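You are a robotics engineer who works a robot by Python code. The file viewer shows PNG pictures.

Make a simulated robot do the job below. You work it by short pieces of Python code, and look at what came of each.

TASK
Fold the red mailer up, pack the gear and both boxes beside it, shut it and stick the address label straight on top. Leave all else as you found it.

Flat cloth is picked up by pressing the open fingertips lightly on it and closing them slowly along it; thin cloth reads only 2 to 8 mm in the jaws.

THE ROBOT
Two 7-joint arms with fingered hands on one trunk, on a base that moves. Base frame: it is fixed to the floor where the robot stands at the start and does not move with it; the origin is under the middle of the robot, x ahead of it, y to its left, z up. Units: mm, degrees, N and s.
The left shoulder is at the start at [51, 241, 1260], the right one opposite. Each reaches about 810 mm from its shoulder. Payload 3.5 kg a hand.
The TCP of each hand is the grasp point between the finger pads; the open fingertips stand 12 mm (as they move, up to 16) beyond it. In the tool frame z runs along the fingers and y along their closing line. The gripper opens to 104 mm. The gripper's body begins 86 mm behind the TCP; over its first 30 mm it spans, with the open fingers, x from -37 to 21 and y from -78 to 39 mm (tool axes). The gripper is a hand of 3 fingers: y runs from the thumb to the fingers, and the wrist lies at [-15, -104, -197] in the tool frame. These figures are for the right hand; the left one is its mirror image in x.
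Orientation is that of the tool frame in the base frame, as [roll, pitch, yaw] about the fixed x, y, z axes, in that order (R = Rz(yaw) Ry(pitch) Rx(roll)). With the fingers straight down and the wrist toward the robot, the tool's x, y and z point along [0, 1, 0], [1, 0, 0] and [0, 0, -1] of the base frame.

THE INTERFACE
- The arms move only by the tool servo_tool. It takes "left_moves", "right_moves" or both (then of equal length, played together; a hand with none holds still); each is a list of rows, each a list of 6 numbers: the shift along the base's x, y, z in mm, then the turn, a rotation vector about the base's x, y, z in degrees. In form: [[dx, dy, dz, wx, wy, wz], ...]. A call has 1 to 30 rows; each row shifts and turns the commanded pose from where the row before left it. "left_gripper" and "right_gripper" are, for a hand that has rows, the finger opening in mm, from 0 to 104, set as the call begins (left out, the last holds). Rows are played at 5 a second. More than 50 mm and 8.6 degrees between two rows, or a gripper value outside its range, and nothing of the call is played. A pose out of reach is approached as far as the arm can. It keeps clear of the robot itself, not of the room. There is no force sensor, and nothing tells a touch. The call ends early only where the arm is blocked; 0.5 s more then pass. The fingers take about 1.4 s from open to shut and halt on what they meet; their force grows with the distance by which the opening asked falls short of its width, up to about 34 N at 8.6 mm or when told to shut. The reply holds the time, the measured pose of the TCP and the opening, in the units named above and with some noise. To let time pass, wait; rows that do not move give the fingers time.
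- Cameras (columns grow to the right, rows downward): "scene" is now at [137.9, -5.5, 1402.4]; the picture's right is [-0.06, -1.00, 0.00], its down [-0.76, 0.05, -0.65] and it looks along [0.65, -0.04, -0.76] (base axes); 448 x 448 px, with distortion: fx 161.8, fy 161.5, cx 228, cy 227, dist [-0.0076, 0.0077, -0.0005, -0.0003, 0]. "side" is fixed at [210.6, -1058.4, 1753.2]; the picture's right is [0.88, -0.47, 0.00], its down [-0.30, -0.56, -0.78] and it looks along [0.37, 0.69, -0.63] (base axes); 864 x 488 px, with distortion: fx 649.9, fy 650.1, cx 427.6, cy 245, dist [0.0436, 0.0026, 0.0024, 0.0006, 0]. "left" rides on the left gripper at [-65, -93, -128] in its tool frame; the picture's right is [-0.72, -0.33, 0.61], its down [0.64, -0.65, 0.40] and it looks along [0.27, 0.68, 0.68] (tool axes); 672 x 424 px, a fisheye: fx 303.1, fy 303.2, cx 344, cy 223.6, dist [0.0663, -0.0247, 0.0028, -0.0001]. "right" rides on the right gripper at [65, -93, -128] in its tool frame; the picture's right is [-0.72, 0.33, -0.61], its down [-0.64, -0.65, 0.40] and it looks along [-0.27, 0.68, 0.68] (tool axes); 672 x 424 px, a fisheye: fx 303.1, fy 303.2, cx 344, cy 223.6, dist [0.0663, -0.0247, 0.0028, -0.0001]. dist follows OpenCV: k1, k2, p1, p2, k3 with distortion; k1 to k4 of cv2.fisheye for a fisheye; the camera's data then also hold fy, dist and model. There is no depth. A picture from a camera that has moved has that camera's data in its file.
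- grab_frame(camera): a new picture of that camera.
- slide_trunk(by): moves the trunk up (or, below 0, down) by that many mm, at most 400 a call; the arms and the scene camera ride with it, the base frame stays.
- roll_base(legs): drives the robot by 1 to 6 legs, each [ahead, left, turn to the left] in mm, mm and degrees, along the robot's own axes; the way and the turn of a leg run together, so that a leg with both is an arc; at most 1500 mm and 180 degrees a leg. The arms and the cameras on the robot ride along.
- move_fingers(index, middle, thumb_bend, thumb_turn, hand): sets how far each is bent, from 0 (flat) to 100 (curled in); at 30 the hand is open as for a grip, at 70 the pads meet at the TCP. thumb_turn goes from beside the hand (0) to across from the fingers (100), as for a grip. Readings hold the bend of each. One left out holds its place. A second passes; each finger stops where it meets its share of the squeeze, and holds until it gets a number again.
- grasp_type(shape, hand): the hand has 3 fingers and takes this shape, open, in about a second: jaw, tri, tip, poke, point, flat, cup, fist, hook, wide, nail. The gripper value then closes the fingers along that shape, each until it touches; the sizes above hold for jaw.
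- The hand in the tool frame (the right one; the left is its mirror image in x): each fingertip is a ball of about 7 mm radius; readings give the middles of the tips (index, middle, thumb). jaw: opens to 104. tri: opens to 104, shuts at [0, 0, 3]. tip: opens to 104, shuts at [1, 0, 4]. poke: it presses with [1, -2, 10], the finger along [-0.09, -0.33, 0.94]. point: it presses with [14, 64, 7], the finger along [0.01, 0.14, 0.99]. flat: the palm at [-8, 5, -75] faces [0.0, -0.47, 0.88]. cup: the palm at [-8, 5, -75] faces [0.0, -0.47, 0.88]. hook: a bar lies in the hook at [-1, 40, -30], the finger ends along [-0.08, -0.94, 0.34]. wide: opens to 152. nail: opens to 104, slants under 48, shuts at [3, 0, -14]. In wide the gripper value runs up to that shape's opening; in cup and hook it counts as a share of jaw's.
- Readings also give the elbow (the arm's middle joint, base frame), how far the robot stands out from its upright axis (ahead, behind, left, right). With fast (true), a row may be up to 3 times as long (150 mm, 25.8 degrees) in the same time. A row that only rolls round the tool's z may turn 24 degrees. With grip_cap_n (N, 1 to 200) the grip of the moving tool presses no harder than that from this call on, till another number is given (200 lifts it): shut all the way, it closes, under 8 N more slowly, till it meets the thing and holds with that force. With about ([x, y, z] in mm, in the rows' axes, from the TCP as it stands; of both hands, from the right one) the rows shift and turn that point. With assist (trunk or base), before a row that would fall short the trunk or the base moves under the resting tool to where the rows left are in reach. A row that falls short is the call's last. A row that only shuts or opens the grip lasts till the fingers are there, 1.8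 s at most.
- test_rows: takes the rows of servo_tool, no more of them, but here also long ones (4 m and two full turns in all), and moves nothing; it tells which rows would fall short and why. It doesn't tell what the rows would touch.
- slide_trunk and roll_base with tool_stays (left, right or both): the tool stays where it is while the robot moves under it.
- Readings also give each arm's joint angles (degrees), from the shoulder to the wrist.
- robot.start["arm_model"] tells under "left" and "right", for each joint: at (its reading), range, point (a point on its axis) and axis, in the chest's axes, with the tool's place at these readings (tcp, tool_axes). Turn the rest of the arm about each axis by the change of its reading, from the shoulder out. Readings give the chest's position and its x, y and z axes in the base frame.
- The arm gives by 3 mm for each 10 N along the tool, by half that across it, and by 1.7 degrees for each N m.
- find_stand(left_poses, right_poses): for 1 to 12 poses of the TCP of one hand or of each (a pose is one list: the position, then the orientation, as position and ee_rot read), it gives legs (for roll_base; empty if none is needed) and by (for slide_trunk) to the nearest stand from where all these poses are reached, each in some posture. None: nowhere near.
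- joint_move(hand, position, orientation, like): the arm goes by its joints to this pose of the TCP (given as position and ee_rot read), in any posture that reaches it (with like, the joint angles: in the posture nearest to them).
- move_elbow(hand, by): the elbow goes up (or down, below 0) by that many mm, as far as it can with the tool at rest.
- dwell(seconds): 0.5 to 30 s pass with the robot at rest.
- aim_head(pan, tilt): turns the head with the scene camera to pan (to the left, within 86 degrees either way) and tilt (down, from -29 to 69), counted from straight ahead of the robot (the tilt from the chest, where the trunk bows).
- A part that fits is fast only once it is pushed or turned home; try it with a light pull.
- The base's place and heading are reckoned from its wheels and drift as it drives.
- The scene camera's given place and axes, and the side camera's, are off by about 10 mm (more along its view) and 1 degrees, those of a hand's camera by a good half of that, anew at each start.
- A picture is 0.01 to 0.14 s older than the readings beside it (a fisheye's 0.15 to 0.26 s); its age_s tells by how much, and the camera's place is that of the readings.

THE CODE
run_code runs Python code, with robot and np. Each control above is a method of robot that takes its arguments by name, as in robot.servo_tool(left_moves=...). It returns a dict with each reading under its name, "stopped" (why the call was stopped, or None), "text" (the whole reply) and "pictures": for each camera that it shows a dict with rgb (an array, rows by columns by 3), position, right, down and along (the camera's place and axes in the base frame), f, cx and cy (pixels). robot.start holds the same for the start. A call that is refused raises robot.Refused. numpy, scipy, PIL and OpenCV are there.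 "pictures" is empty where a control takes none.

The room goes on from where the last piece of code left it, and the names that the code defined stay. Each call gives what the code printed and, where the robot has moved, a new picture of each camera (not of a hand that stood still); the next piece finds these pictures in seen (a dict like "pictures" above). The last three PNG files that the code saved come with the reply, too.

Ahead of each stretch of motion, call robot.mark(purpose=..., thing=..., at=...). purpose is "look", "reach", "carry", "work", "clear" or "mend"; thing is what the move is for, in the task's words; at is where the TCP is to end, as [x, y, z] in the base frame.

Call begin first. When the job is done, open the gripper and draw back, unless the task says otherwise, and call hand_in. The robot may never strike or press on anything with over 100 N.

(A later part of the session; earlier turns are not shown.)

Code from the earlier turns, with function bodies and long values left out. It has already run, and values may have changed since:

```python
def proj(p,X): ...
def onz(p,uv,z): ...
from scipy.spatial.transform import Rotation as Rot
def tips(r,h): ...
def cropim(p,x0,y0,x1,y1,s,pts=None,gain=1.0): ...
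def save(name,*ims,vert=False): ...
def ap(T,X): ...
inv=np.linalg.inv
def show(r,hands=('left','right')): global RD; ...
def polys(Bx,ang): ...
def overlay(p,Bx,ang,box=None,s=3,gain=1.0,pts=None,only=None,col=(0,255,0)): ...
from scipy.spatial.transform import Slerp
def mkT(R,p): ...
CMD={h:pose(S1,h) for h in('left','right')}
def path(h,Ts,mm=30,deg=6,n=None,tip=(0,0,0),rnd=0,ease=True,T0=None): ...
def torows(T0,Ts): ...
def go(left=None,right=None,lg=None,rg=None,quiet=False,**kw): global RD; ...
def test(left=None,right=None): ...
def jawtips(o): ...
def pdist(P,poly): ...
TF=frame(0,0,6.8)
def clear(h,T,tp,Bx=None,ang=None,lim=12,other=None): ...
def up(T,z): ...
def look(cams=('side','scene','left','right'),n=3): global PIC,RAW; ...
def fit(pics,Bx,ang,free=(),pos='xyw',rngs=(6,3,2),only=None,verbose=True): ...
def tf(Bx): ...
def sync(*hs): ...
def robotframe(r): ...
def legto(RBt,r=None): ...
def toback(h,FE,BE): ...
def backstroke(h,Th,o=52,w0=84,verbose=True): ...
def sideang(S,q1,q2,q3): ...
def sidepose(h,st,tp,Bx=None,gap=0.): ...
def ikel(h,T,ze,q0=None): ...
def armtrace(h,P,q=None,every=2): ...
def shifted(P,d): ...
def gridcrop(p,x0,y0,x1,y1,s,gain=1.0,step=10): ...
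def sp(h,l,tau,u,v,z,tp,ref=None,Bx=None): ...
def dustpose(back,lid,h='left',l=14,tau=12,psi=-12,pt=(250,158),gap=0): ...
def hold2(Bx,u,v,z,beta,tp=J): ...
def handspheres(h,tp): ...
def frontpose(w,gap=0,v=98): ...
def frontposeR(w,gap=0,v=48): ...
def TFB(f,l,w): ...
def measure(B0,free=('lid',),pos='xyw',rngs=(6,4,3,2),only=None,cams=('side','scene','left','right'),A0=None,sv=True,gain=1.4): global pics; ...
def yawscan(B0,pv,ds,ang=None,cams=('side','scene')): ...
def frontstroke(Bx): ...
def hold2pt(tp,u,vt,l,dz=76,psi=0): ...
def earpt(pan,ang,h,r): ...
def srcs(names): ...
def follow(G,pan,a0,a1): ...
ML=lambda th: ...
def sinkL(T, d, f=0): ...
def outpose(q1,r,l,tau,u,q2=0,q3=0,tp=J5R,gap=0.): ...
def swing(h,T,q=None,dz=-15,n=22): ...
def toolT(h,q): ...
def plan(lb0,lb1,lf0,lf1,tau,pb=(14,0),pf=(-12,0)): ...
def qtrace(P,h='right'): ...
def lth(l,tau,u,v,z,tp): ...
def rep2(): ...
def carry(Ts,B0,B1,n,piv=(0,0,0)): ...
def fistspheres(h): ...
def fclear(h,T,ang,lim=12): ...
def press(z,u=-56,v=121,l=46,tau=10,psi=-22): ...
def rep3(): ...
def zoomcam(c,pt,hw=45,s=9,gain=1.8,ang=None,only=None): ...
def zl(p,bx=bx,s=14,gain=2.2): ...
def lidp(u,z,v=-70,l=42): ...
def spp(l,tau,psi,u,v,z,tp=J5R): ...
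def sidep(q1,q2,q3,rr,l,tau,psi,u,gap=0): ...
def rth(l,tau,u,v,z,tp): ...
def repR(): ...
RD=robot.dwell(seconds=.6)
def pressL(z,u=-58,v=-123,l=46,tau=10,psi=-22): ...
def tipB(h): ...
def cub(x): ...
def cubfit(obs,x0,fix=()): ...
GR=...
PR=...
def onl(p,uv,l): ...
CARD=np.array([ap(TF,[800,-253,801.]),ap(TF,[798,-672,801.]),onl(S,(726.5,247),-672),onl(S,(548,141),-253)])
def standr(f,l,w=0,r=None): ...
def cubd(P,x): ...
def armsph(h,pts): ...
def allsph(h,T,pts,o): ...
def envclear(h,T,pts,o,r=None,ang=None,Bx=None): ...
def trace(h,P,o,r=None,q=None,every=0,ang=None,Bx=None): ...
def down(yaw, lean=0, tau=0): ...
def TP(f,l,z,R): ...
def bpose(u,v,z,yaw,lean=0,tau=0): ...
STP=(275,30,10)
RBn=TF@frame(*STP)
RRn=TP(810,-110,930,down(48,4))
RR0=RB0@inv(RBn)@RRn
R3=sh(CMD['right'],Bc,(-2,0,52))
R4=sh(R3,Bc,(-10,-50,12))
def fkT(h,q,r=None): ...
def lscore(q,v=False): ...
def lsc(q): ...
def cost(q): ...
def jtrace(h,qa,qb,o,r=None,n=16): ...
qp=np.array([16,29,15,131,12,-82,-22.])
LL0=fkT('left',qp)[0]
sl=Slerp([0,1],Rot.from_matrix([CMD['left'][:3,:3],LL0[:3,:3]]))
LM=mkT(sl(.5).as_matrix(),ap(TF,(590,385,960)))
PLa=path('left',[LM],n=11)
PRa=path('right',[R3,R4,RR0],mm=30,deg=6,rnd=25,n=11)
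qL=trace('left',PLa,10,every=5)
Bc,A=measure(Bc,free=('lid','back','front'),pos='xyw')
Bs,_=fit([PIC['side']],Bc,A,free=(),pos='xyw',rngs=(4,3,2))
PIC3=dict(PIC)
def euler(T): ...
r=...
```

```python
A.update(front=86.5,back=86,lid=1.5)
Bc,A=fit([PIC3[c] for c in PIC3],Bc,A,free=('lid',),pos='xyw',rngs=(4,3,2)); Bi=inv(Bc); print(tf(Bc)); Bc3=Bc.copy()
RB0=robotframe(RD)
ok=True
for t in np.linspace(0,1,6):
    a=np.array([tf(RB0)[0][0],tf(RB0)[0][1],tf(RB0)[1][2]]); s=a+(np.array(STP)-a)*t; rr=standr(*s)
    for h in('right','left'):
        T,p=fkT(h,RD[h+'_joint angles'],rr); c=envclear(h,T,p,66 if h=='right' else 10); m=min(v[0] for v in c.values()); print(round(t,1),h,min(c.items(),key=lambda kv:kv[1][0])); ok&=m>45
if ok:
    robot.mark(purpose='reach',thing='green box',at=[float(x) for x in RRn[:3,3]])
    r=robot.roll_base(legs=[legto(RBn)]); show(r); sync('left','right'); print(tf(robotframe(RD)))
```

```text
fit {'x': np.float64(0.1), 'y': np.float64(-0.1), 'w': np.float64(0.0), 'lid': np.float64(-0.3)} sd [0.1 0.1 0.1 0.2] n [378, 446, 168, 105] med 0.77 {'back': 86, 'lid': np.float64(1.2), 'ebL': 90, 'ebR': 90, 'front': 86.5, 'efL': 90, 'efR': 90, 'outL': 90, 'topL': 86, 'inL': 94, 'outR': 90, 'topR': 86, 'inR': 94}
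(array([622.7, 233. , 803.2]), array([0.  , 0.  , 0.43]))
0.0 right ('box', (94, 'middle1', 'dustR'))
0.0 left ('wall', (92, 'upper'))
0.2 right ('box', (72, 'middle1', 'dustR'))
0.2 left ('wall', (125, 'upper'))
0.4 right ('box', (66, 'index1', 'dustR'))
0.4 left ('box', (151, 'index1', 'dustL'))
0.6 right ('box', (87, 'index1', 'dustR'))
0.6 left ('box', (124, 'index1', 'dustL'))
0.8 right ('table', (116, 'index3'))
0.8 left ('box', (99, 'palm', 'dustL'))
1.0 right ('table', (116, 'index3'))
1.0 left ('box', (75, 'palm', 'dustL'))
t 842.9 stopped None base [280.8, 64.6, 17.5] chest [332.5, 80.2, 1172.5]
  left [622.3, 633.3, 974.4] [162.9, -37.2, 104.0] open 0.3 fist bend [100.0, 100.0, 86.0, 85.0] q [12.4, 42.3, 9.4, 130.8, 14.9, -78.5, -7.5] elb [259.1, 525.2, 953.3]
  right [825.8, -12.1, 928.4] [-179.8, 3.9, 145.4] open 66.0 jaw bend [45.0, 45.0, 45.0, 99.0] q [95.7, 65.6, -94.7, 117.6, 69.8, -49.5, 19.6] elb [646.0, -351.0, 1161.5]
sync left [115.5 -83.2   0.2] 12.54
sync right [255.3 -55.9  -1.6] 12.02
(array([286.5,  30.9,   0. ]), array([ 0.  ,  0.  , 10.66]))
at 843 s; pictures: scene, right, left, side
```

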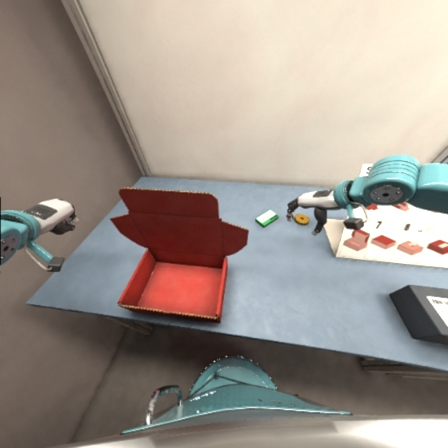

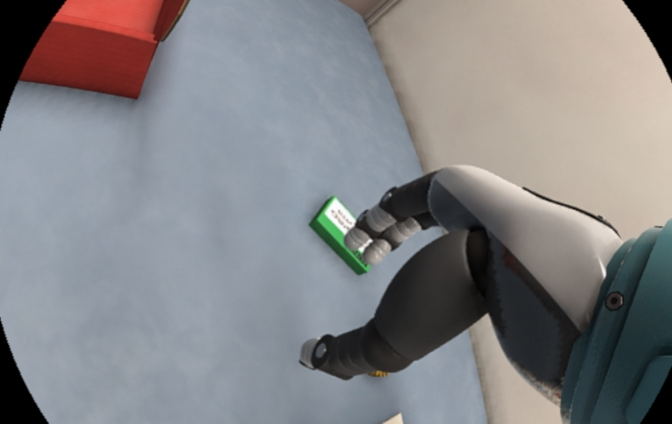

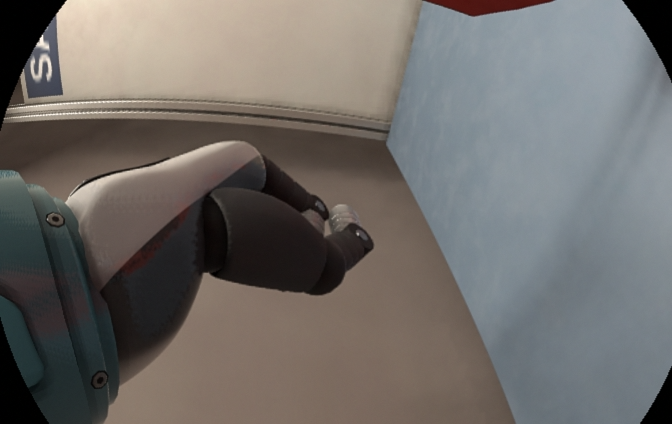

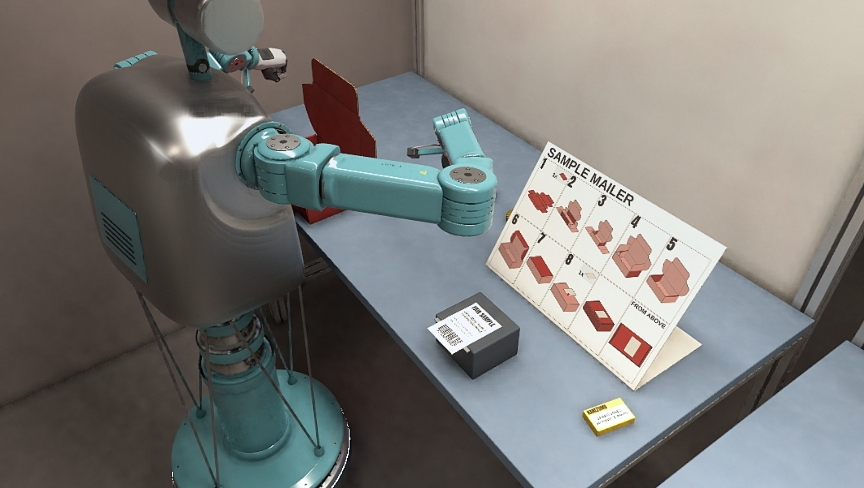

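```python
look(('scene','right','side'),n=5)
Bn,_=fit([PIC['scene'],PIC['right']],Bc,A,free=(),pos='xyw',rngs=(8,5,3,2)); print(tf(Bn))
Bn2,_=fit([PIC['scene']],Bc,A,free=(),pos='xyw',rngs=(8,5,3,2)); print('scene',tf(Bn2))
Bn3,_=fit([PIC3['scene']],Bc,A,free=(),pos='xyw',rngs=(8,5,3,2)); print('scene before',tf(Bn3))
save('a.png',overlay(PIC['scene'],Bn,A,s=5,gain=1.3),overlay(PIC['right'],Bn,A,box=(10,0,220,120),s=4))
save('b.png',gridcrop(PIC['scene'],240,195,330,240,10,1.0),gridcrop(PIC['right'],295,185,385,285,8,1.0))
```

```text
fit {'x': np.float64(0.7), 'y': np.float64(-1.2), 'w': np.float64(0.6)} sd [0.4 0.2 0.2] n [420, 59] med 0.62 {'back': 86, 'lid': np.float64(1.2), 'ebL': 90, 'ebR': 90, 'front': 86.5, 'efL': 90, 'efR': 90, 'outL': 90, 'topL': 86, 'inL': 94, 'outR': 90, 'topR': 86, 'inR': 94}
(array([623.4, 231.8, 803.2]), array([0., 0., 1.]))
fit {'x': np.float64(-0.0), 'y': np.float64(-1.1), 'w': np.float64(0.0)} sd [0.4 0.4 0.2] n [419] med 0.46 {'back': 86, 'lid': np.float64(1.2), 'ebL': 90, 'ebR': 90, 'front': 86.5, 'efL': 90, 'efR': 90, 'outL': 90, 'topL': 86, 'inL': 94, 'outR': 90, 'topR': 86, 'inR': 94}
scene (array([622.7, 231.9, 803.2]), array([0.  , 0.  , 0.46]))
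fit {'x': np.float64(1.2), 'y': np.float64(-0.9), 'w': np.float64(0.2)} sd [0.5 0.4 0.3] n [449] med 0.76 {'back': 86, 'lid': np.float64(1.2), 'ebL': 90, 'ebR': 90, 'front': 86.5, 'efL': 90, 'efR': 90, 'outL': 90, 'topL': 86, 'inL': 94, 'outR': 90, 'topR': 86, 'inR': 94}
scene before (array([623.9, 232.1, 803.2]), array([0.  , 0.  , 0.64]))
at 843 s; pictures: a.png, b.png
```

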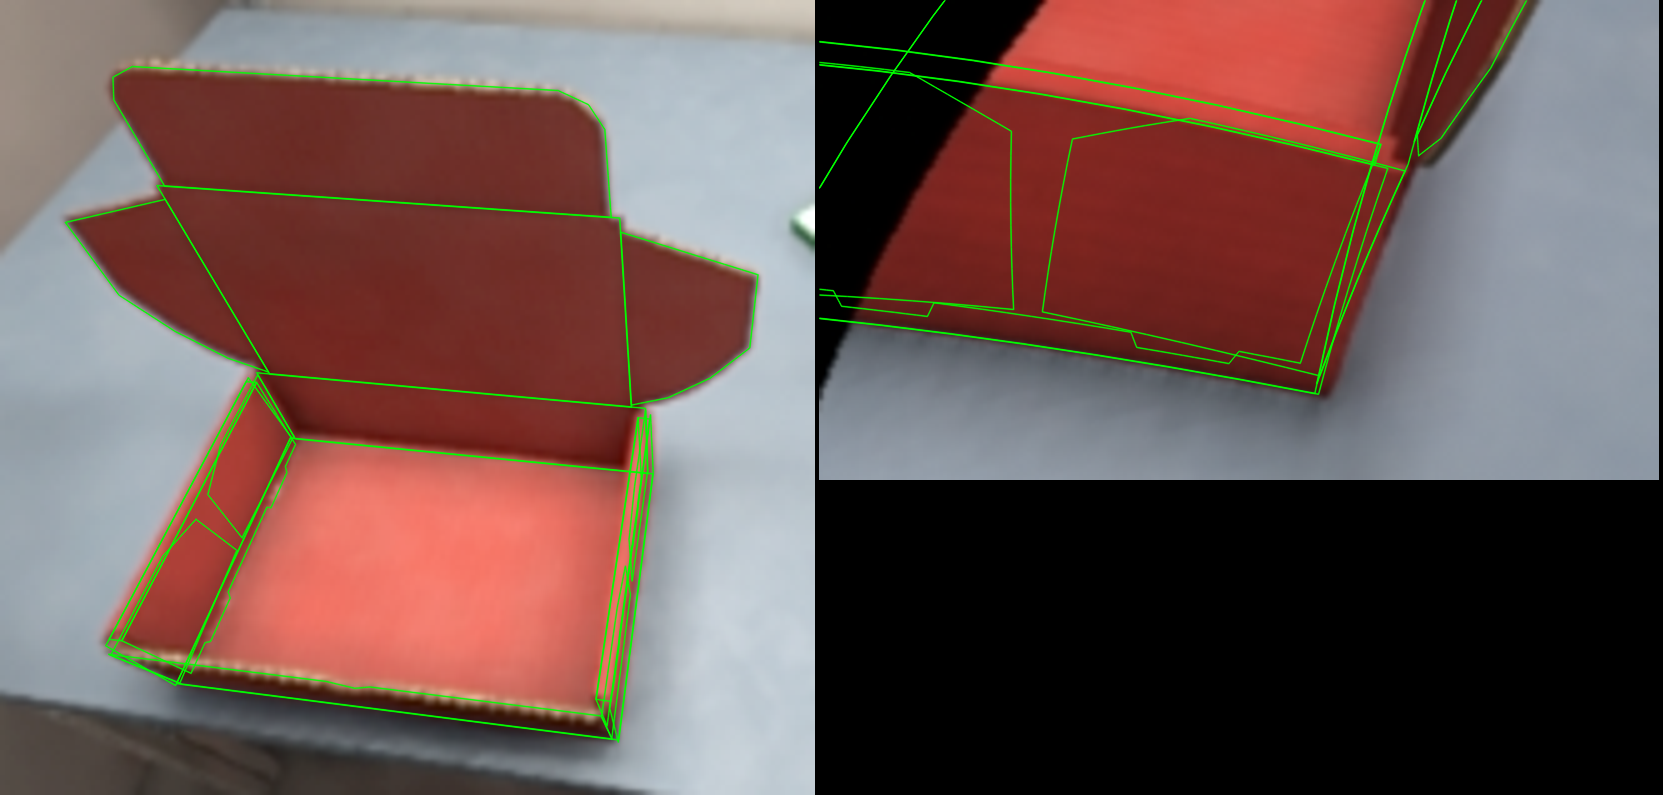

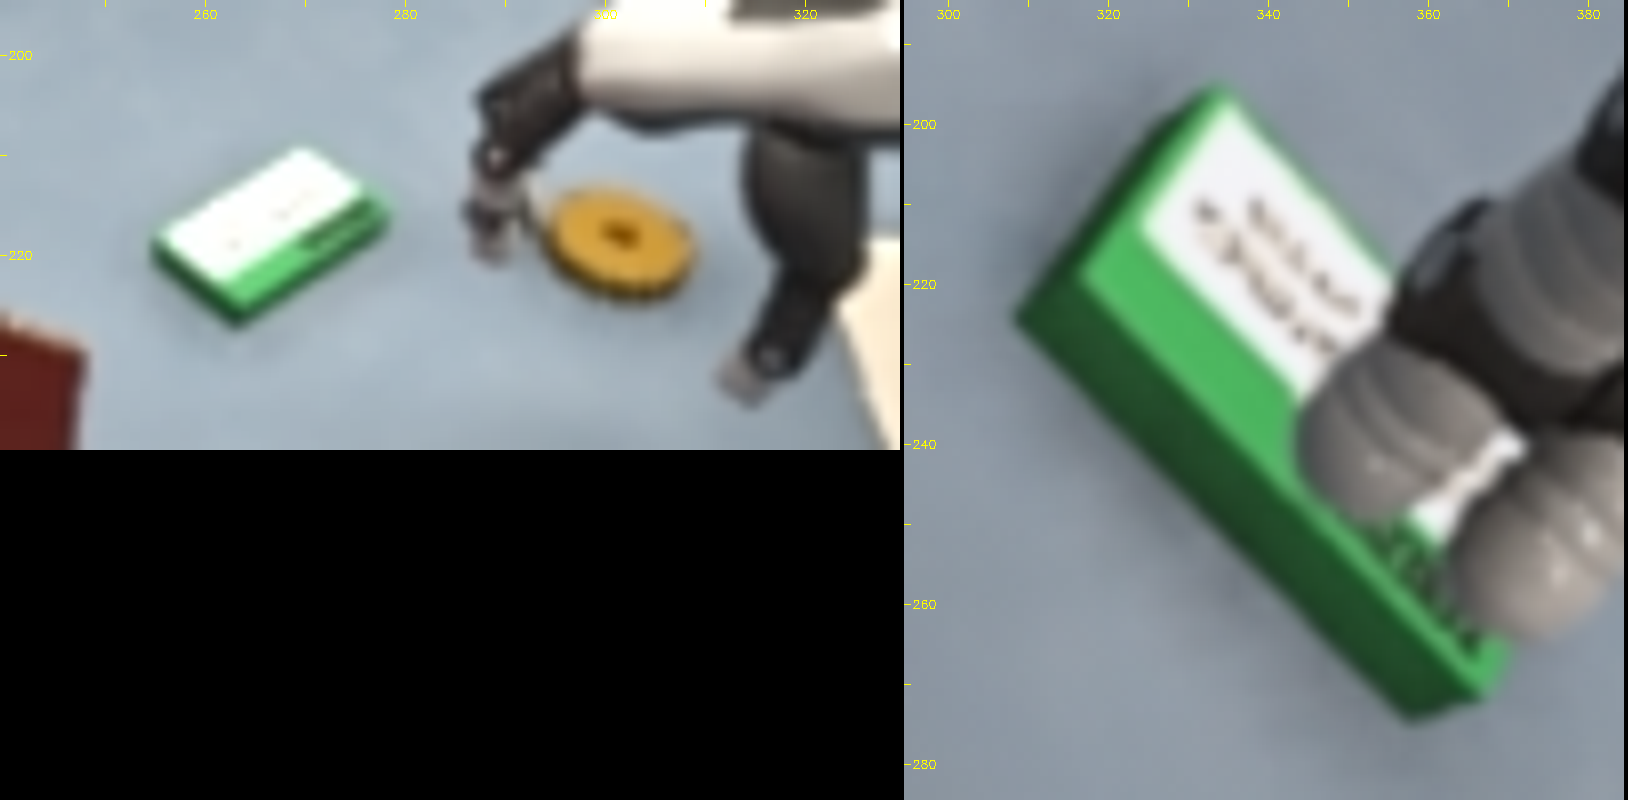

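```python
Bc=TFB(623,232,0.6); Bi=inv(Bc)
SC,RC=PIC['scene'],PIC['right']
oS=[(SC,0,(254.7,218.3)),(SC,1,(269.8,208.8)),(SC,2,(278.7,215.3)),(SC,3,(263.3,225.5)),(SC,7,(263.3,227.5))]
oR=[(RC,0,(334.3,195)),(RC,3,(316.5,218.6)),(RC,7,(308.1,224.5)),(RC,6,(358.4,275.1)),(RC,2,(367.4,272))]
g1=cubfit(oS,GR,fix=(3,4,5)); g2=cubfit(oR,GR,fix=(3,4,5)); g3=cubfit(oR,GR)
for z in(811,813): print(ap(inv(TF),onz(SC,np.array([[301.6,218.1],[293.8,217],[309.2,219.5],[300.3,213.0],[302.8,223.2]]),z)).round(1))
```

```text
[950.5 -26.2 -44.7  89.8  49.9  16.9] [0.2 0.1 0.1 0.4 0.6]
[953.5 -26.4 -44.6  89.8  49.9  16.9] [0.7 0.1 0.4 0.6 0.7]
[953.6 -26.4 -44.8  89.   49.3  16.2] [0.2 0.3 0.3 0.3 0.1]
[[ 965.5 -170.4  811. ]
 [ 968.4 -139.2  811. ]
 [ 960.8 -199.9  811. ]
 [ 996.3 -169.9  811. ]
 [ 936.5 -170.4  811. ]]
[[ 963.4 -169.4  813. ]
 [ 966.3 -138.4  813. ]
 [ 958.7 -198.8  813. ]
 [ 994.1 -168.9  813. ]
 [ 934.5 -169.4  813. ]]
at 843 s; pictures: none, as the robot has not moved
```

```python
GR=np.array([953.5,-26.4,-44.7,89.5,49.5,16.5]); print(RD['right_fingertips'])
Rg=down(45.3); Gg=TP(GR[0],GR[1],814.5,Rg)
# centre of the two fingers is at tool x=-2.5, thumb at 0
Pa=path('right',[up(Gg,55),Gg],mm=32,deg=6,rnd=30); q=trace('right',Pa,68,every=3); test(right=Pa)
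Pg=bpose(0,46,14.5,90)
Tm=TP(720,-20,935,down(65)); Tm2=TP(635,120,930,down(82))
Pb=path('right',[up(Gg,90),Tm,Tm2,up(Pg,112),Pg],mm=40,deg=7,rnd=40,T0=Gg); q=trace('right',Pb,50,q=q,every=3)
print(clear('right',Pg,jawtips(60),Bc,A,lim=20))
```

```text
[[5.8, 38.5, 4.1], [-11.0, 40.9, 3.7], [-0.1, -41.2, 3.4]]
0 elb [ 612. -411. 1156.] wr [ 766. -180. 1120.] q [ 95.  62. -95. 114.  70. -49.  19.] 0.0 (161, 'palm', 'dustR') (125, 'thumb3')
3 elb [ 662. -347. 1138.] wr [ 842. -138. 1088.] q [ 92.  47. -94.  91.  76. -44.  13.] 0.0 (134, 'cam', 'dustR') (103, 'wrist')
6 elb [ 684. -285. 1101.] wr [ 891. -111. 1027.] q [ 85.  33. -93.  68.  82. -38.   1.] 0.0 (142, 'cam', 'dustR') (89, 'fore')
7 elb [ 683. -280. 1094.] wr [ 891. -111. 1012.] q [ 83.  33. -93.  66.  82. -37.   0.] 0.0 (142, 'cam', 'dustR') (85, 'fore')
right 8 ikerr 0.0 margin [ 75.  56.  52.  30.  82.  66. 153.] |q6|min 37.0 maxstep 9.0 q [ 83.  33. -93.  66.  82. -37.   0.] {'table': (2, 'middle3', 7)}
right every row is in reach
right fingertips at the last pose, as now bent (base frame): [[968.0, 121.0, 811.0], [982.0, 111.0, 811.0], [923.0, 54.0, 812.0]]
0 elb [ 684. -287. 1105.] wr [ 891. -111. 1034.] q [ 85.  34. -93.  68.  82. -39.   2.] 0.0 (141, 'cam', 'dustR') (91, 'fore')
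3 elb [ 670. -335. 1144.] wr [ 840. -115. 1109.] q [ 93.  44. -93.  91.  79. -47.  11.] 0.0 (119, 'cam', 'dustR') (130, 'wrist')
6 elb [ 641. -379. 1151.] wr [ 742. -120. 1124.] q [ 94.  54. -93. 118.  73. -50.  20.] 0.0 (71, 'palm', 'dustR') (197, 'wrist')
9 elb [ 659. -353. 1149.] wr [ 670.  -74. 1130.] q [ 94.  48. -93. 131.  66. -53.  29.] 0.0 (-8, 'middle1', 'dustR') (242, 'fore')
12 elb [ 700. -249. 1140.] wr [ 638.   24. 1127.] q [ 93.  27. -93. 124.  64. -56.  33.] 0.0 (43, 'thumb3', 'outR') (206, 'upper')
15 elb [ 699. -135. 1138.] wr [ 638.  138. 1127.] q [ 93.   5. -92. 103.  69. -54.  25.] 0.0 (29, 'wrist', 'tuck') (231, 'upper')
18 elb [ 679.  -99. 1084.] wr [ 639.  174. 1034.] q [ 83.  -2. -99.  89.  63. -45.  19.] 0.0 (12, 'middle1', 'inL') (240, 'upper')
19 elb [ 675.  -98. 1074.] wr [ 639.  174. 1015.] q [  81.   -3. -101.   87.   62.  -44.   18.] 0.0 (3, 'middle3', 'floor') (239, 'upper')
right 20 ikerr 0.0 margin [ 75.  20.  46.  13.  81.  59. 139.] |q6|min 39.0 maxstep 11.0 q [  81.   -3. -101.   87.   62.  -44.   18.] {'table': (6, 'middle3', 19), 'box': (-8, 'middle1', 'dustR', 9)}
{'table': (5, 'middle3'), 'floor': (3, 'middle3'), 'lid': (19, 'wrist'), 'efL': (20, 'middle1'), 'ebL': (13, 'middle1'), 'outL': (16, 'middle1'), 'topL': (16, 'middle1'), 'inL': (9, 'middle1')}
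at 843 s; pictures: scene, side
```

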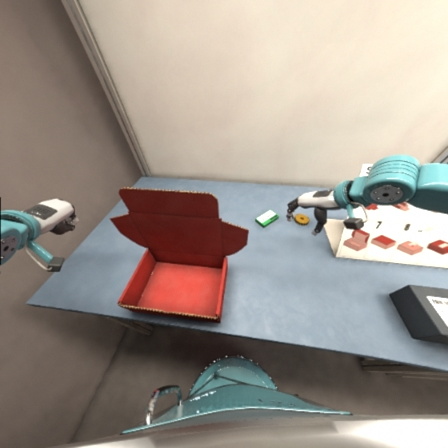

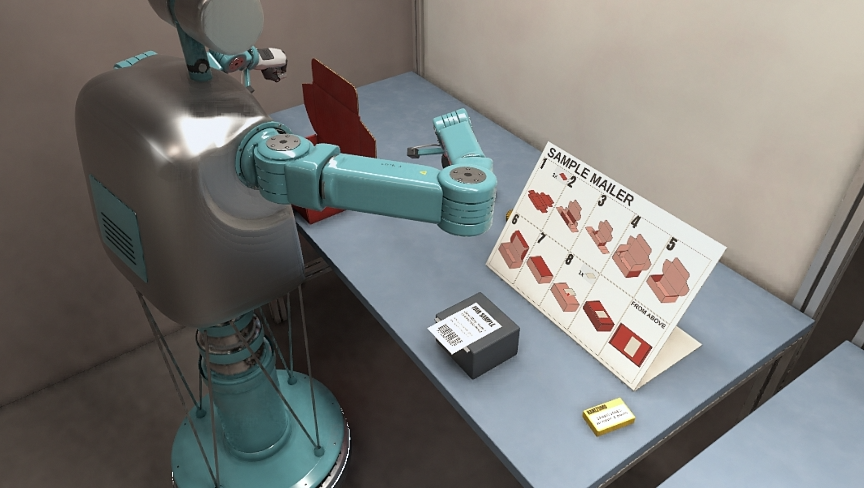

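```python
robot.mark(purpose='reach',thing='green box',at=[float(x) for x in Gg[:3,3]])
r=go(right=Pa,rg=70)
print(ap(inv(TF),tips(RD,'right')).round(1))
look(('right','scene'),n=3)
def cubim(p,x,hw=70,s=5,gain=1.0):
    X=cub(x); c=proj(p,X).mean(0); box=(int(max(c[0]-hw,0)),int(max(c[1]-hw,0)),int(c[0]+hw),int(c[1]+hw)); return cropim(p,*box,s,X,gain)
save('b.png',cubim(PIC['right'],GR,90,4.5),cubim(PIC['scene'],GR,40,10))
```

```text
t 845.5 stopped None base [281.3, 64.3, 17.5] chest [331.9, 80.3, 1174.7]
  right [951.4, 86.4, 814.9] [179.9, 0.2, 142.4] open 70.6 jaw bend [43.0, 44.0, 43.0, 99.0] q [81.9, 32.5, -91.8, 65.3, 81.9, -37.1, -1.0] elb [712.3, -197.3, 1087.9]
  err left [ 0.1 -0.2  0. ] [0. 0. 0.]
  err right [ 1.5 -0.3  0.4] [-0.  -0.2  0.3]
[[979.8   8.  811.3]
 [991.9  -5.5 810.5]
 [924.8 -57.4 811.9]]
at 846 s; pictures: scene, right, side, b.png
```

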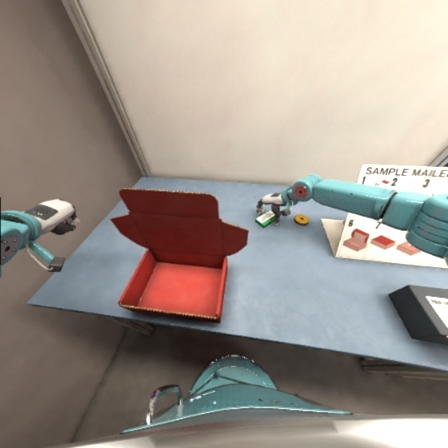

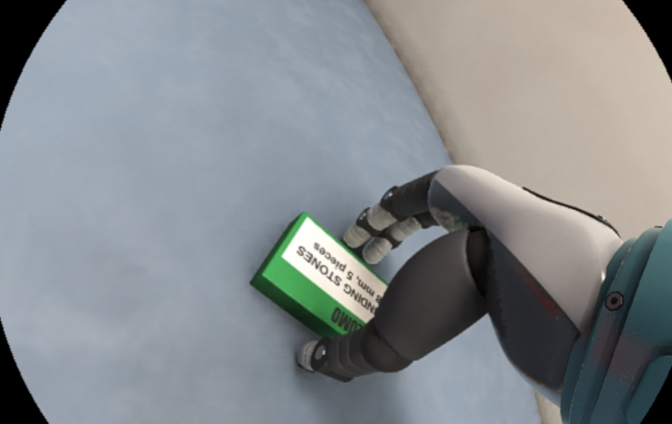

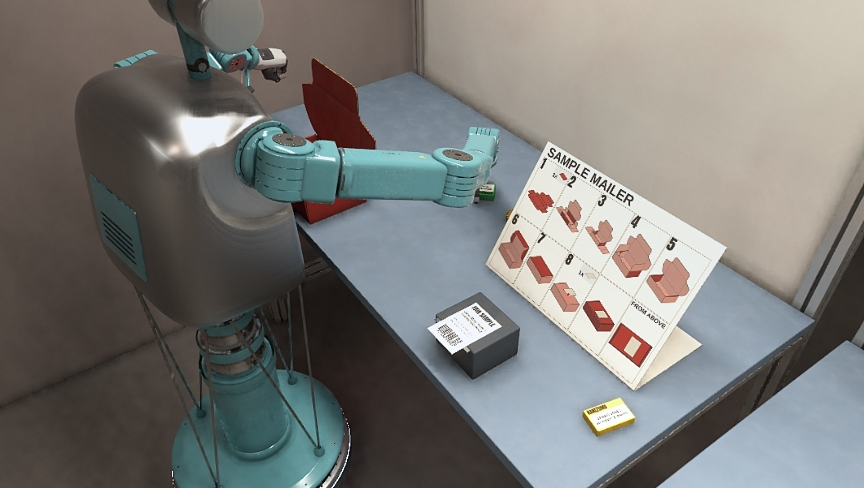

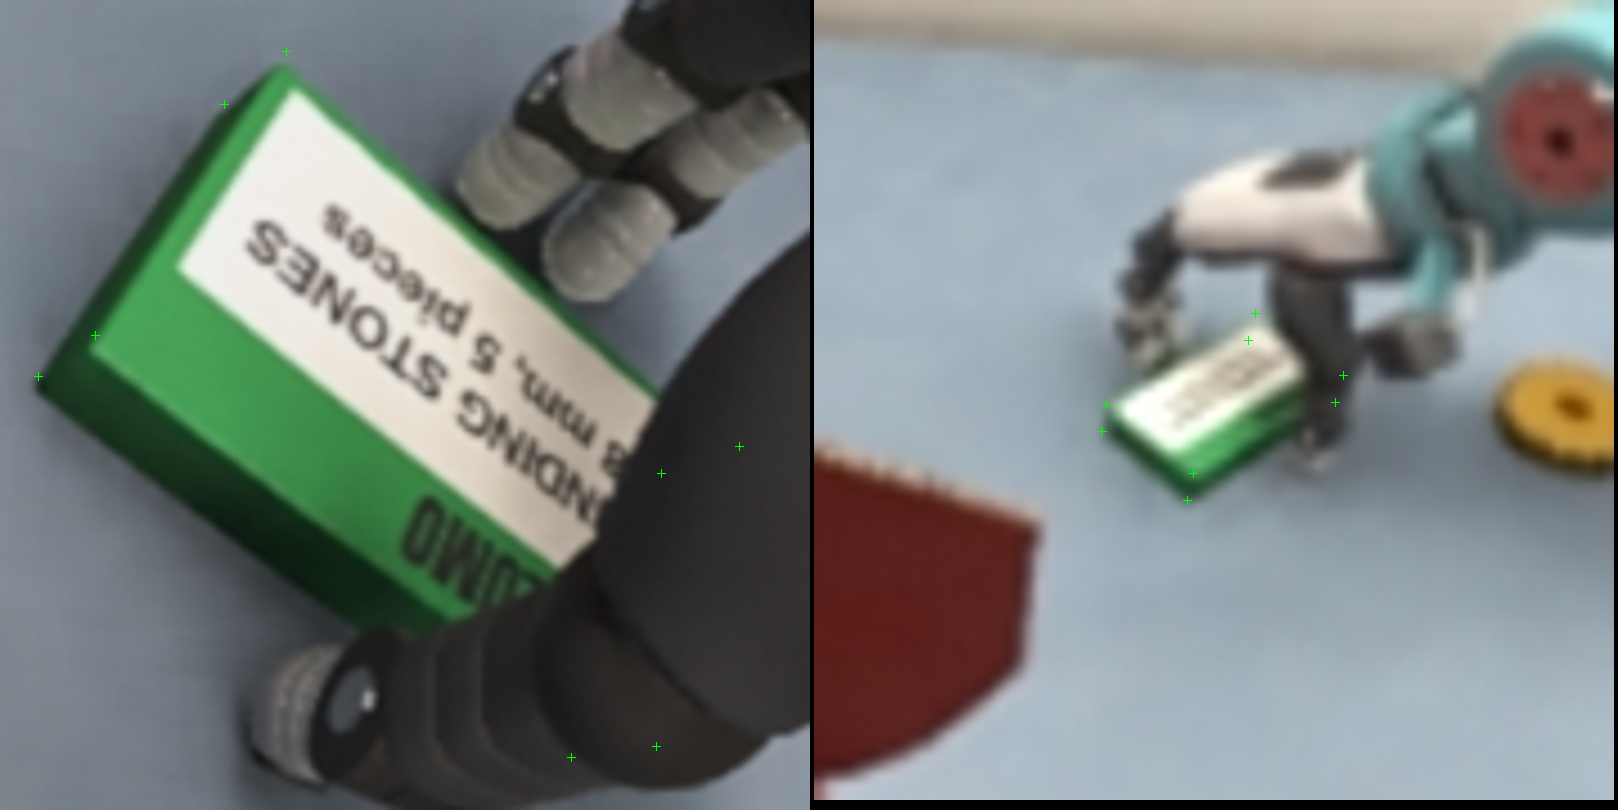

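```python
r=go(right=[CMD['right']],rg=30,grip_cap_n=16)
print(ap(inv(TF),tips(RD,'right')).round(1))
Pg=bpose(-4,47,14.0,90)
Tm=TP(690,-60,922,down(66)); Tm2=TP(612,70,922,down(82))
Pb=path('right',[up(Gg,70),Tm,Tm2,up(Pg,105),up(Pg,25)],mm=40,deg=7,rnd=40); q=trace('right',Pb,50,every=3)
def itemclear(P,T0,x,lim=25):
    X=cub(x); E=np.vstack([np.linspace(X[a],X[b],8) for a,b in((0,1),(1,2),(2,3),(3,0),(4,5),(5,6),(6,7),(7,4))]); E=ap(inv(T0),E); PL=polys(Bc,A); best={}
    for i,T in enumerate(P):
        Q=ap(T,E)
        for n,poly in PL.items():
            d=pdist(Q,poly).min()-1
            if d<lim and (n not in best or d<best[n][0]): best[n]=(round(d),i)
        for n,d in(('printer',cubd(Q,PR).min()),('card',pdist(Q,CARD).min())):
            if d<lim+25 and (n not in best or d<best[n][0]): best[n]=(round(d),i)
    return best
print(itemclear(Pb,Gg,GR)); test(right=Pb)
```

```text
t 846.8 stopped None base [281.3, 64.3, 17.5] chest [332.1, 80.4, 1174.7]
  right [951.4, 86.3, 814.4] [179.9, 0.2, 142.4] open 44.0 jaw bend [54.0, 54.0, 53.0, 100.0] q [81.9, 32.5, -91.8, 65.2, 81.9, -37.1, -1.1] elb [714.0, -196.7, 1090.4]
  err left [ 0.2 -0.2  0. ] [0. 0. 0.]
  err right [ 1.5 -0.4 -0.1] [-0.  -0.2  0.3]
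[[969.4  -2.9 811.5]
 [982.8 -13.5 809.6]
 [933.1 -48.7 810.9]]
0 elb [ 683. -286. 1104.] wr [ 891. -111. 1035.] q [ 84.  34. -92.  68.  81. -39.   1.] 0.0 (141, 'cam', 'dustR') (91, 'fore')
3 elb [ 658. -352. 1135.] wr [ 820. -128. 1093.] q [ 90.  48. -92.  97.  76. -46.  12.] 0.0 (118, 'cam', 'dustR') (126, 'wrist')
6 elb [ 615. -407. 1144.] wr [ 720. -150. 1109.] q [ 90.  61. -93. 123.  70. -48.  18.] 0.0 (75, 'index1', 'dustR') (190, 'flange')
9 elb [ 626. -395. 1141.] wr [ 643. -117. 1119.] q [ 90.  58. -93. 139.  63. -53.  26.] 0.0 (20, 'middle1', 'dustR') (261, 'fore')
12 elb [ 688. -284. 1125.] wr [ 616.  -14. 1119.] q [ 89.  34. -92. 134.  59. -58.  34.] 0.0 (34, 'middle3', 'topR') (208, 'upper')
15 elb [ 701. -167. 1123.] wr [ 627.  103. 1119.] q [ 90.  11. -92. 112.  64. -57.  28.] 0.0 (42, 'wrist', 'tuck') (211, 'upper')
18 elb [ 680. -100. 1090.] wr [ 635.  175. 1059.] q [ 84.  -2. -96.  91.  63. -50.  19.] 0.0 (16, 'middle2', 'topL') (241, 'upper')
19 elb [ 677.  -99. 1080.] wr [ 635.  175. 1039.] q [ 82.  -2. -97.  89.  62. -48.  19.] 0.0 (11, 'middle1', 'inL') (239, 'upper')
right 20 ikerr 0.0 margin [ 80.  21.  50.   5.  83.  57. 138.] |q6|min 39.0 maxstep 11.0 q [ 82.  -2. -97.  89.  62. -48.  19.] {'table': (26, 'middle3', 0), 'box': (11, 'middle1', 'inL', 19)}
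{}
right every row is in reach
right fingertips at the last pose, as now bent (base frame): [[570.0, 377.0, 839.0], [587.0, 380.0, 839.0], [584.0, 319.0, 840.0]]
at 847 s; pictures: scene, right, side
```

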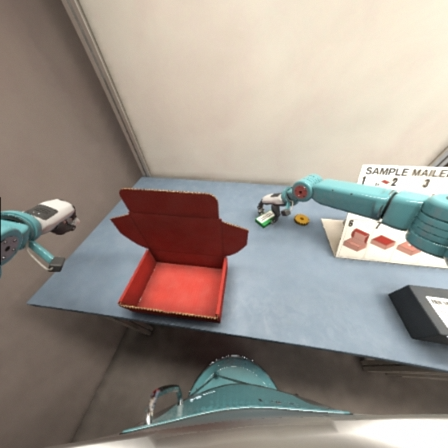

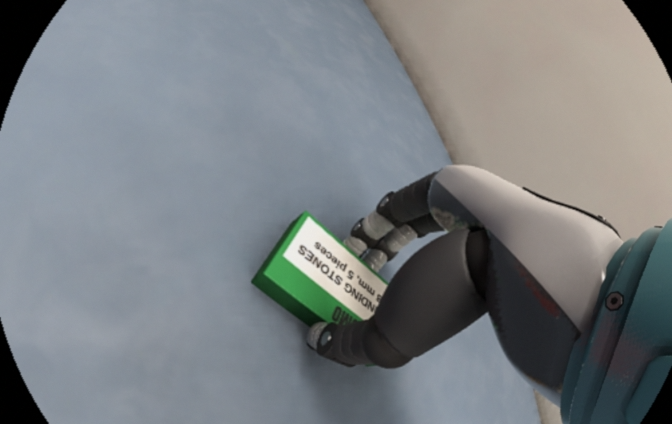

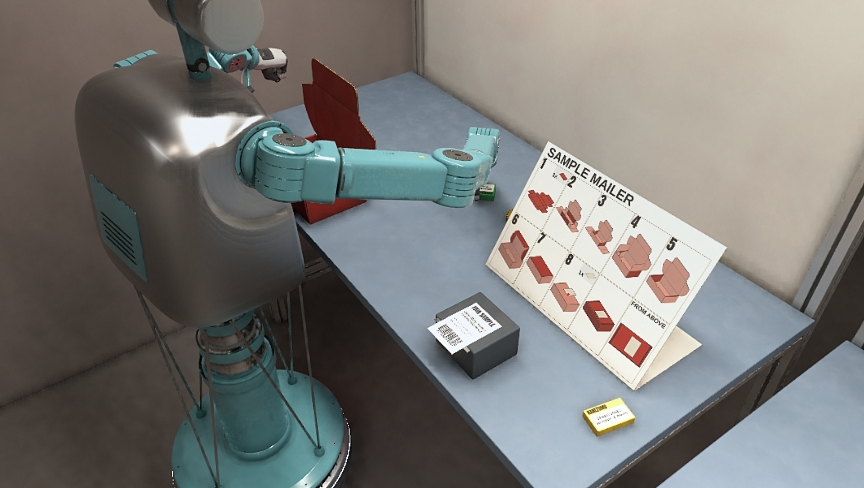

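```python
Tm=TP(690,-85,890,down(72,-6)); Tm1=TP(615,-15,912,down(88,-9)); Tm2=TP(600,80,922,down(90,-4))
Pb=path('right',[up(Gg,55),Tm,Tm1,Tm2,up(Pg,105),up(Pg,22)],mm=40,deg=7,rnd=35); q=trace('right',Pb,50,every=2); print(itemclear(Pb,Gg,GR))
```

```text
0 elb [ 683. -286. 1104.] wr [ 891. -111. 1035.] q [ 84.  34. -92.  68.  81. -39.   1.] 0.0 (141, 'cam', 'dustR') (91, 'fore')
2 elb [ 665. -337. 1124.] wr [ 847. -132. 1071.] q [ 87.  45. -92.  87.  81. -43.   5.] 0.0 (128, 'cam', 'dustR') (100, 'wrist')
4 elb [ 634. -383. 1130.] wr [ 790. -157. 1077.] q [ 87.  55. -92. 105.  81. -43.   3.] 0.0 (129, 'palm', 'dustR') (121, 'wrist')
6 elb [ 600. -420. 1136.] wr [ 734. -180. 1081.] q [ 86.  65. -93. 119.  83. -43.  -0.] 0.0 (87, 'index1', 'dustR') (157, 'wrist')
8 elb [ 582. -435. 1139.] wr [ 684. -179. 1089.] q [ 86.  69. -94. 131.  85. -44.  -4.] 0.0 (67, 'middle1', 'dustR') (202, 'wrist')
10 elb [ 623. -397. 1134.] wr [ 658. -121. 1104.] q [ 88.  58. -93. 136.  84. -48.   2.] 0.0 (61, 'middle1', 'dustR') (248, 'fore')
12 elb [ 673. -322. 1126.] wr [ 635.  -45. 1115.] q [ 88.  41. -92. 134.  72. -52.  18.] 0.0 (33, 'middle3', 'topR') (222, 'upper')
14 elb [ 698. -239. 1122.] wr [ 631.   32. 1118.] q [ 89.  25. -91. 124.  68. -55.  24.] 0.0 (34, 'thumb3', 'outR') (198, 'upper')
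16 elb [ 701. -162. 1122.] wr [ 633.  109. 1119.] q [ 90.  10. -91. 109.  68. -55.  24.] 0.0 (35, 'wrist', 'tuck') (212, 'upper')
18 elb [ 686. -101. 1110.] wr [ 635.  174. 1094.] q [ 87.  -2. -93.  93.  67. -53.  20.] 0.0 (27, 'wrist', 'tuck') (245, 'upper')
20 elb [ 676.  -99. 1078.] wr [ 635.  175. 1036.] q [ 81.  -2. -98.  89.  61. -47.  19.] 0.0 (11, 'middle1', 'inL') (239, 'upper')
right 21 ikerr 0.0 margin [ 80.  21.  49.   8.  79.  60. 147.] |q6|min 39.0 maxstep 10.0 q [ 81.  -2. -98.  89.  61. -47.  19.] {'table': (25, 'middle3', 0), 'box': (11, 'middle1', 'inL', 20)}
{'floor': (22, 20)}
at 847 s; pictures: none, as the robot has not moved
```

```python
robot.mark(purpose='carry',thing='green box',at=[float(x) for x in Pg[:3,3]])
Pb=path('right',[up(Gg,55),Tm,Tm1,Tm2,up(Pg,105),up(Pg,22)],mm=34,deg=6,rnd=35)
r=go(right=Pb)
print(tipB('right'))
look(('right','scene'),n=3)
save('b.png',overlay(PIC['right'],Bc,A,box=(0,0,672,424),s=1.5,only=['floor','inL','front']),overlay(PIC['scene'],Bc,A,s=4.5,only=['floor']))
```

```text
t 852.0 stopped None base [281.3, 64.3, 17.5] chest [332.6, 80.7, 1173.8]
  right [578.4, 353.0, 839.4] [179.8, 0.0, -172.6] open 43.4 jaw bend [54.0, 54.0, 54.0, 100.0] q [77.7, -2.4, -93.4, 89.0, 59.1, -51.2, 16.2] elb [673.4, -18.6, 1059.3]
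  err left [ 0.1 -0.2  0. ] [0. 0. 0.]
  err right [-2.7  2.8  0.2] [0.2 0.  0. ]
[[-12.8  77.4  33.4]
 [  4.7  78.1  32.2]
 [ -6.7  19.3  32.7]]
at 852 s; pictures: scene, right, side, b.png
```

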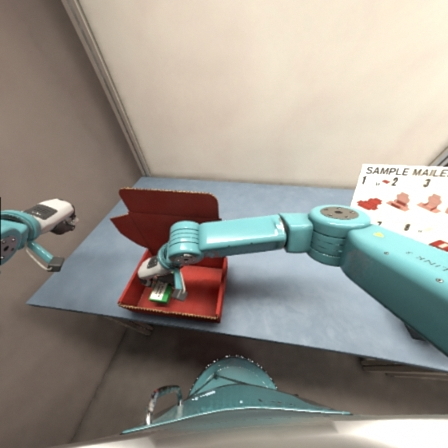

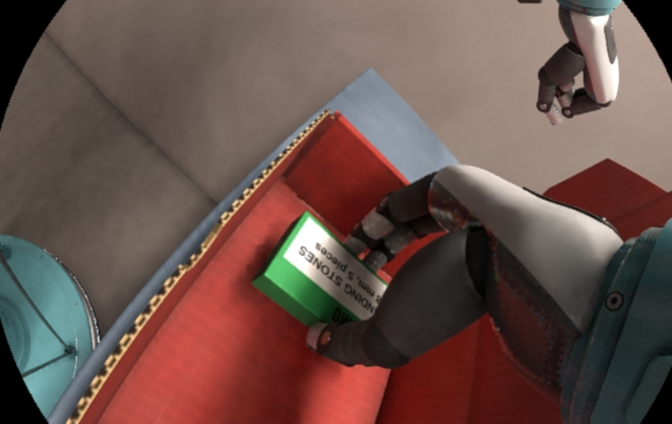

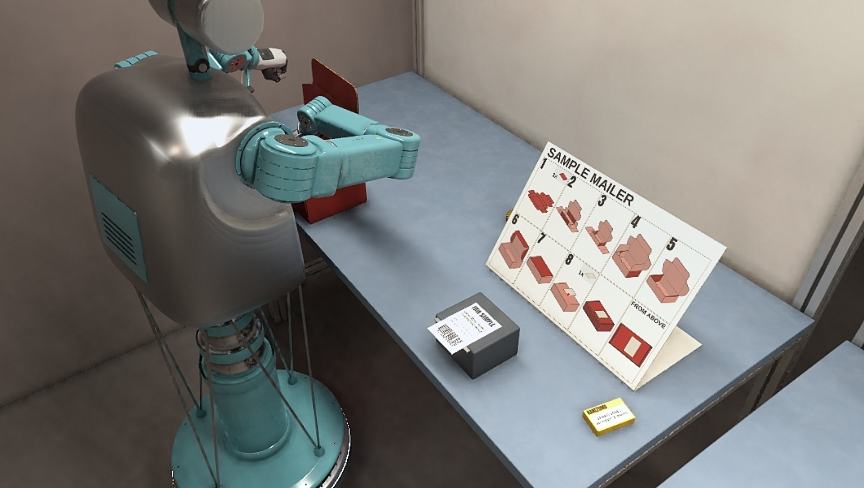

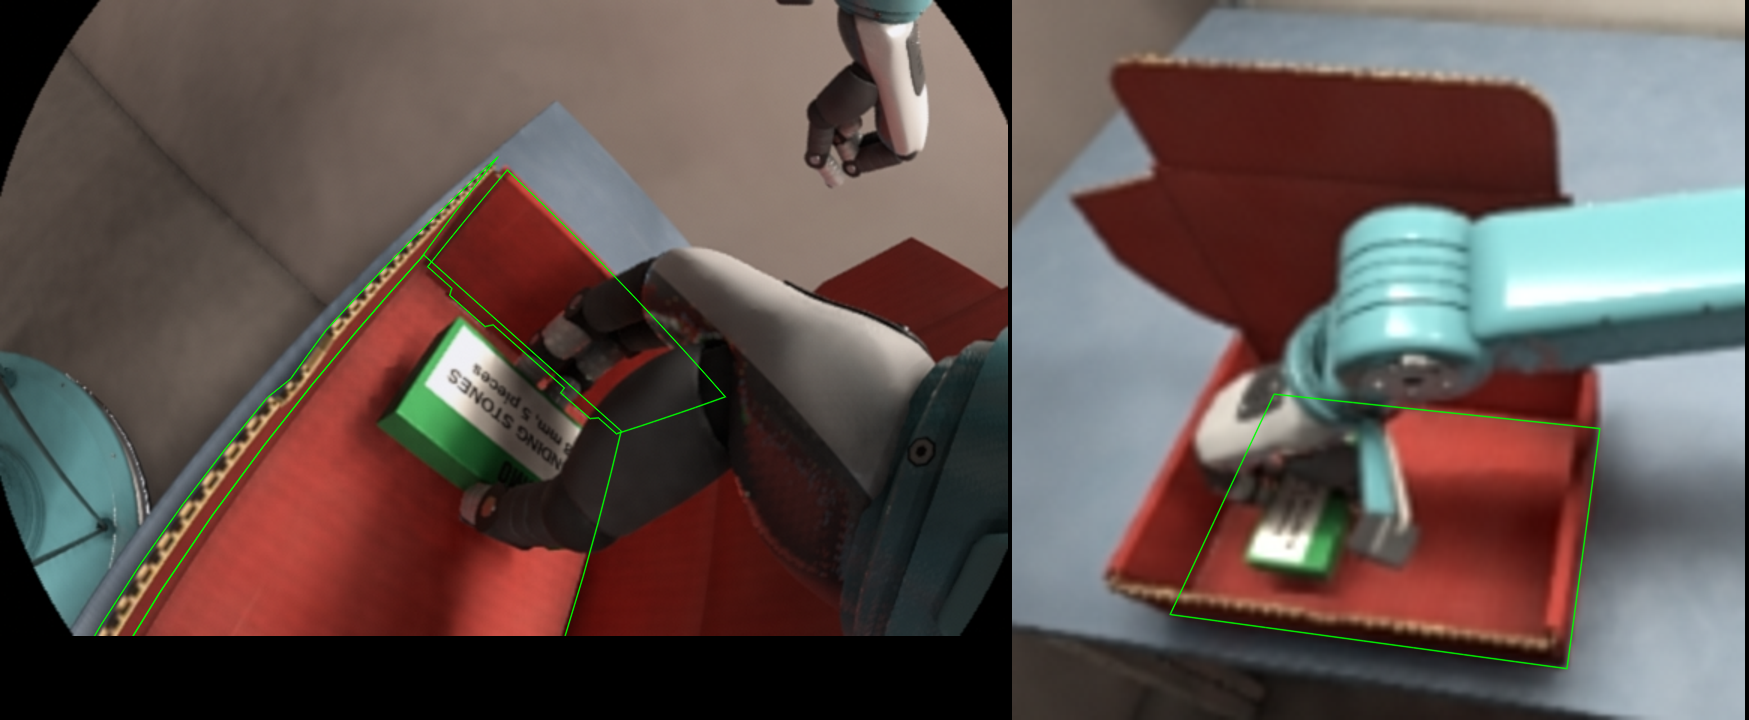

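```python
Pg=bpose(-1,45,13.6,90)
r=go(right=path('right',[Pg],mm=11)); print(tipB('right'))
robot.mark(purpose='clear',thing='green box',at=[float(x) for x in up(Pg,100)[:3,3]])
r=go(right=[Pg],rg=58); print(tipB('right'))
GE=np.array([966.5,-170.]); Ge=TP(*GE,813.3,down(-12))
Tm=TP(700,-85,895,down(60,-6))
Pa=path('right',[up(Pg,105),Tm2,Tm1,Tm,TP(900,-150,885,down(5)),up(Ge,45)],mm=38,deg=7,rnd=35); q=trace('right',Pa,76,every=3); trace('right',[Ge],76,q=q)
```

```text
t 853.3 stopped None base [281.3, 64.3, 17.5] chest [332.8, 80.7, 1173.3]
  right [583.2, 348.8, 818.0] [179.8, 0.0, -172.6] open 43.4 jaw bend [54.0, 54.0, 54.0, 100.0] q [72.7, -1.7, -91.4, 87.2, 56.6, -51.6, 12.2] elb [670.3, -26.8, 1037.8]
  err left [ 0.2 -0.2  0.1] [0. 0. 0.]
  err right [-1.2  0.2  1.2] [0.2 0.  0. ]
[[-8.6 72.6 12. ]
 [ 8.9 73.3 10.8]
 [-2.5 14.5 11.3]]
t 854.4 stopped None base [281.3, 64.3, 17.5] chest [332.7, 80.7, 1173.3]
  right [582.7, 348.3, 817.9] [179.8, 0.0, -172.6] open 56.8 jaw bend [48.0, 48.0, 48.0, 100.0] q [72.7, -1.7, -91.3, 87.2, 56.5, -51.7, 12.3] elb [670.3, -26.8, 1037.8]
  err left [ 0.1 -0.2 -0.1] [0. 0. 0.]
  err right [-1.7 -0.3  1.1] [0.2 0.  0. ]
[[-8.6 80.  10.9]
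 [ 9.1 81.3 10.5]
 [-2.4  6.7 11. ]]
0 elb [ 667. -106. 1047.] wr [ 638.  173. 1036.] q [ 75.  -1. -90.  89.  58. -54.  13.] 0.0 (7, 'middle1', 'inL') (229, 'upper')
3 elb [ 690. -140. 1085.] wr [ 636.  133. 1119.] q [ 82.   6. -83. 104.  64. -63.  18.] 0.0 (29, 'wrist', 'tuck') (212, 'upper')
6 elb [ 688. -248. 1081.] wr [ 631.   23. 1118.] q [ 80.  26. -82. 126.  66. -63.  20.] 0.0 (40, 'thumb3', 'outR') (186, 'upper')
9 elb [ 640. -366. 1093.] wr [ 647.  -87. 1109.] q [ 76.  50. -80. 136.  78. -57.   7.] 0.0 (46, 'middle3', 'outR') (234, 'upper')
12 elb [ 581. -431. 1114.] wr [ 670. -166. 1096.] q [ 73.  67. -78. 135.  78. -51.   6.] 0.0 (50, 'middle1', 'dustR') (221, 'wrist')
15 elb [ 565. -444. 1120.] wr [ 692. -196. 1089.] q [ 72.  71. -77. 130.  67. -49.  22.] 0.0 (104, 'index1', 'dustR') (171, 'thumb3')
18 elb [ 582. -430. 1112.] wr [ 729. -193. 1087.] q [ 72.  67. -75. 121.  56. -55.  40.] 0.0 (156, 'cam', 'dustR') (126, 'thumb3')
21 elb [ 610. -403. 1100.] wr [ 778. -180. 1084.] q [ 73.  59. -74. 109.  47. -64.  55.] 0.0 (143, 'cam', 'dustR') (82, 'palm')
24 elb [ 644. -356. 1085.] wr [ 848. -165. 1061.] q [ 74.  48. -74.  88.  41. -68.  65.] 0.0 (186, 'cam', 'dustR') (47, 'flange')
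25 elb [ 650. -345. 1082.] wr [ 861. -163. 1056.] q [ 75.  46. -74.  83.  40. -68.  66.] 0.0 (199, 'cam', 'dustR') (45, 'flange')
right 26 ikerr 0.0 margin [ 88.  22.  57.   8.  82.  47. 106.] |q6|min 48.0 maxstep 8.0 q [ 75.  46. -74.  83.  40. -68.  66.] {'card': (45, 'flange', 25), 'table': (27, 'middle3', 0), 'box': (7, 'middle1', 'inL', 0)}
right 1 ikerr 0.0 margin [ 99.  66.  72.  65. 127.  52. 104.] |q6|min 63.0 maxstep 0 q [ 71.  43. -75.  79.  37. -63.  68.] {'card': (46, 'flange', 0), 'table': (1, 'middle3', 0)}
at 854 s; pictures: scene, right, side
```

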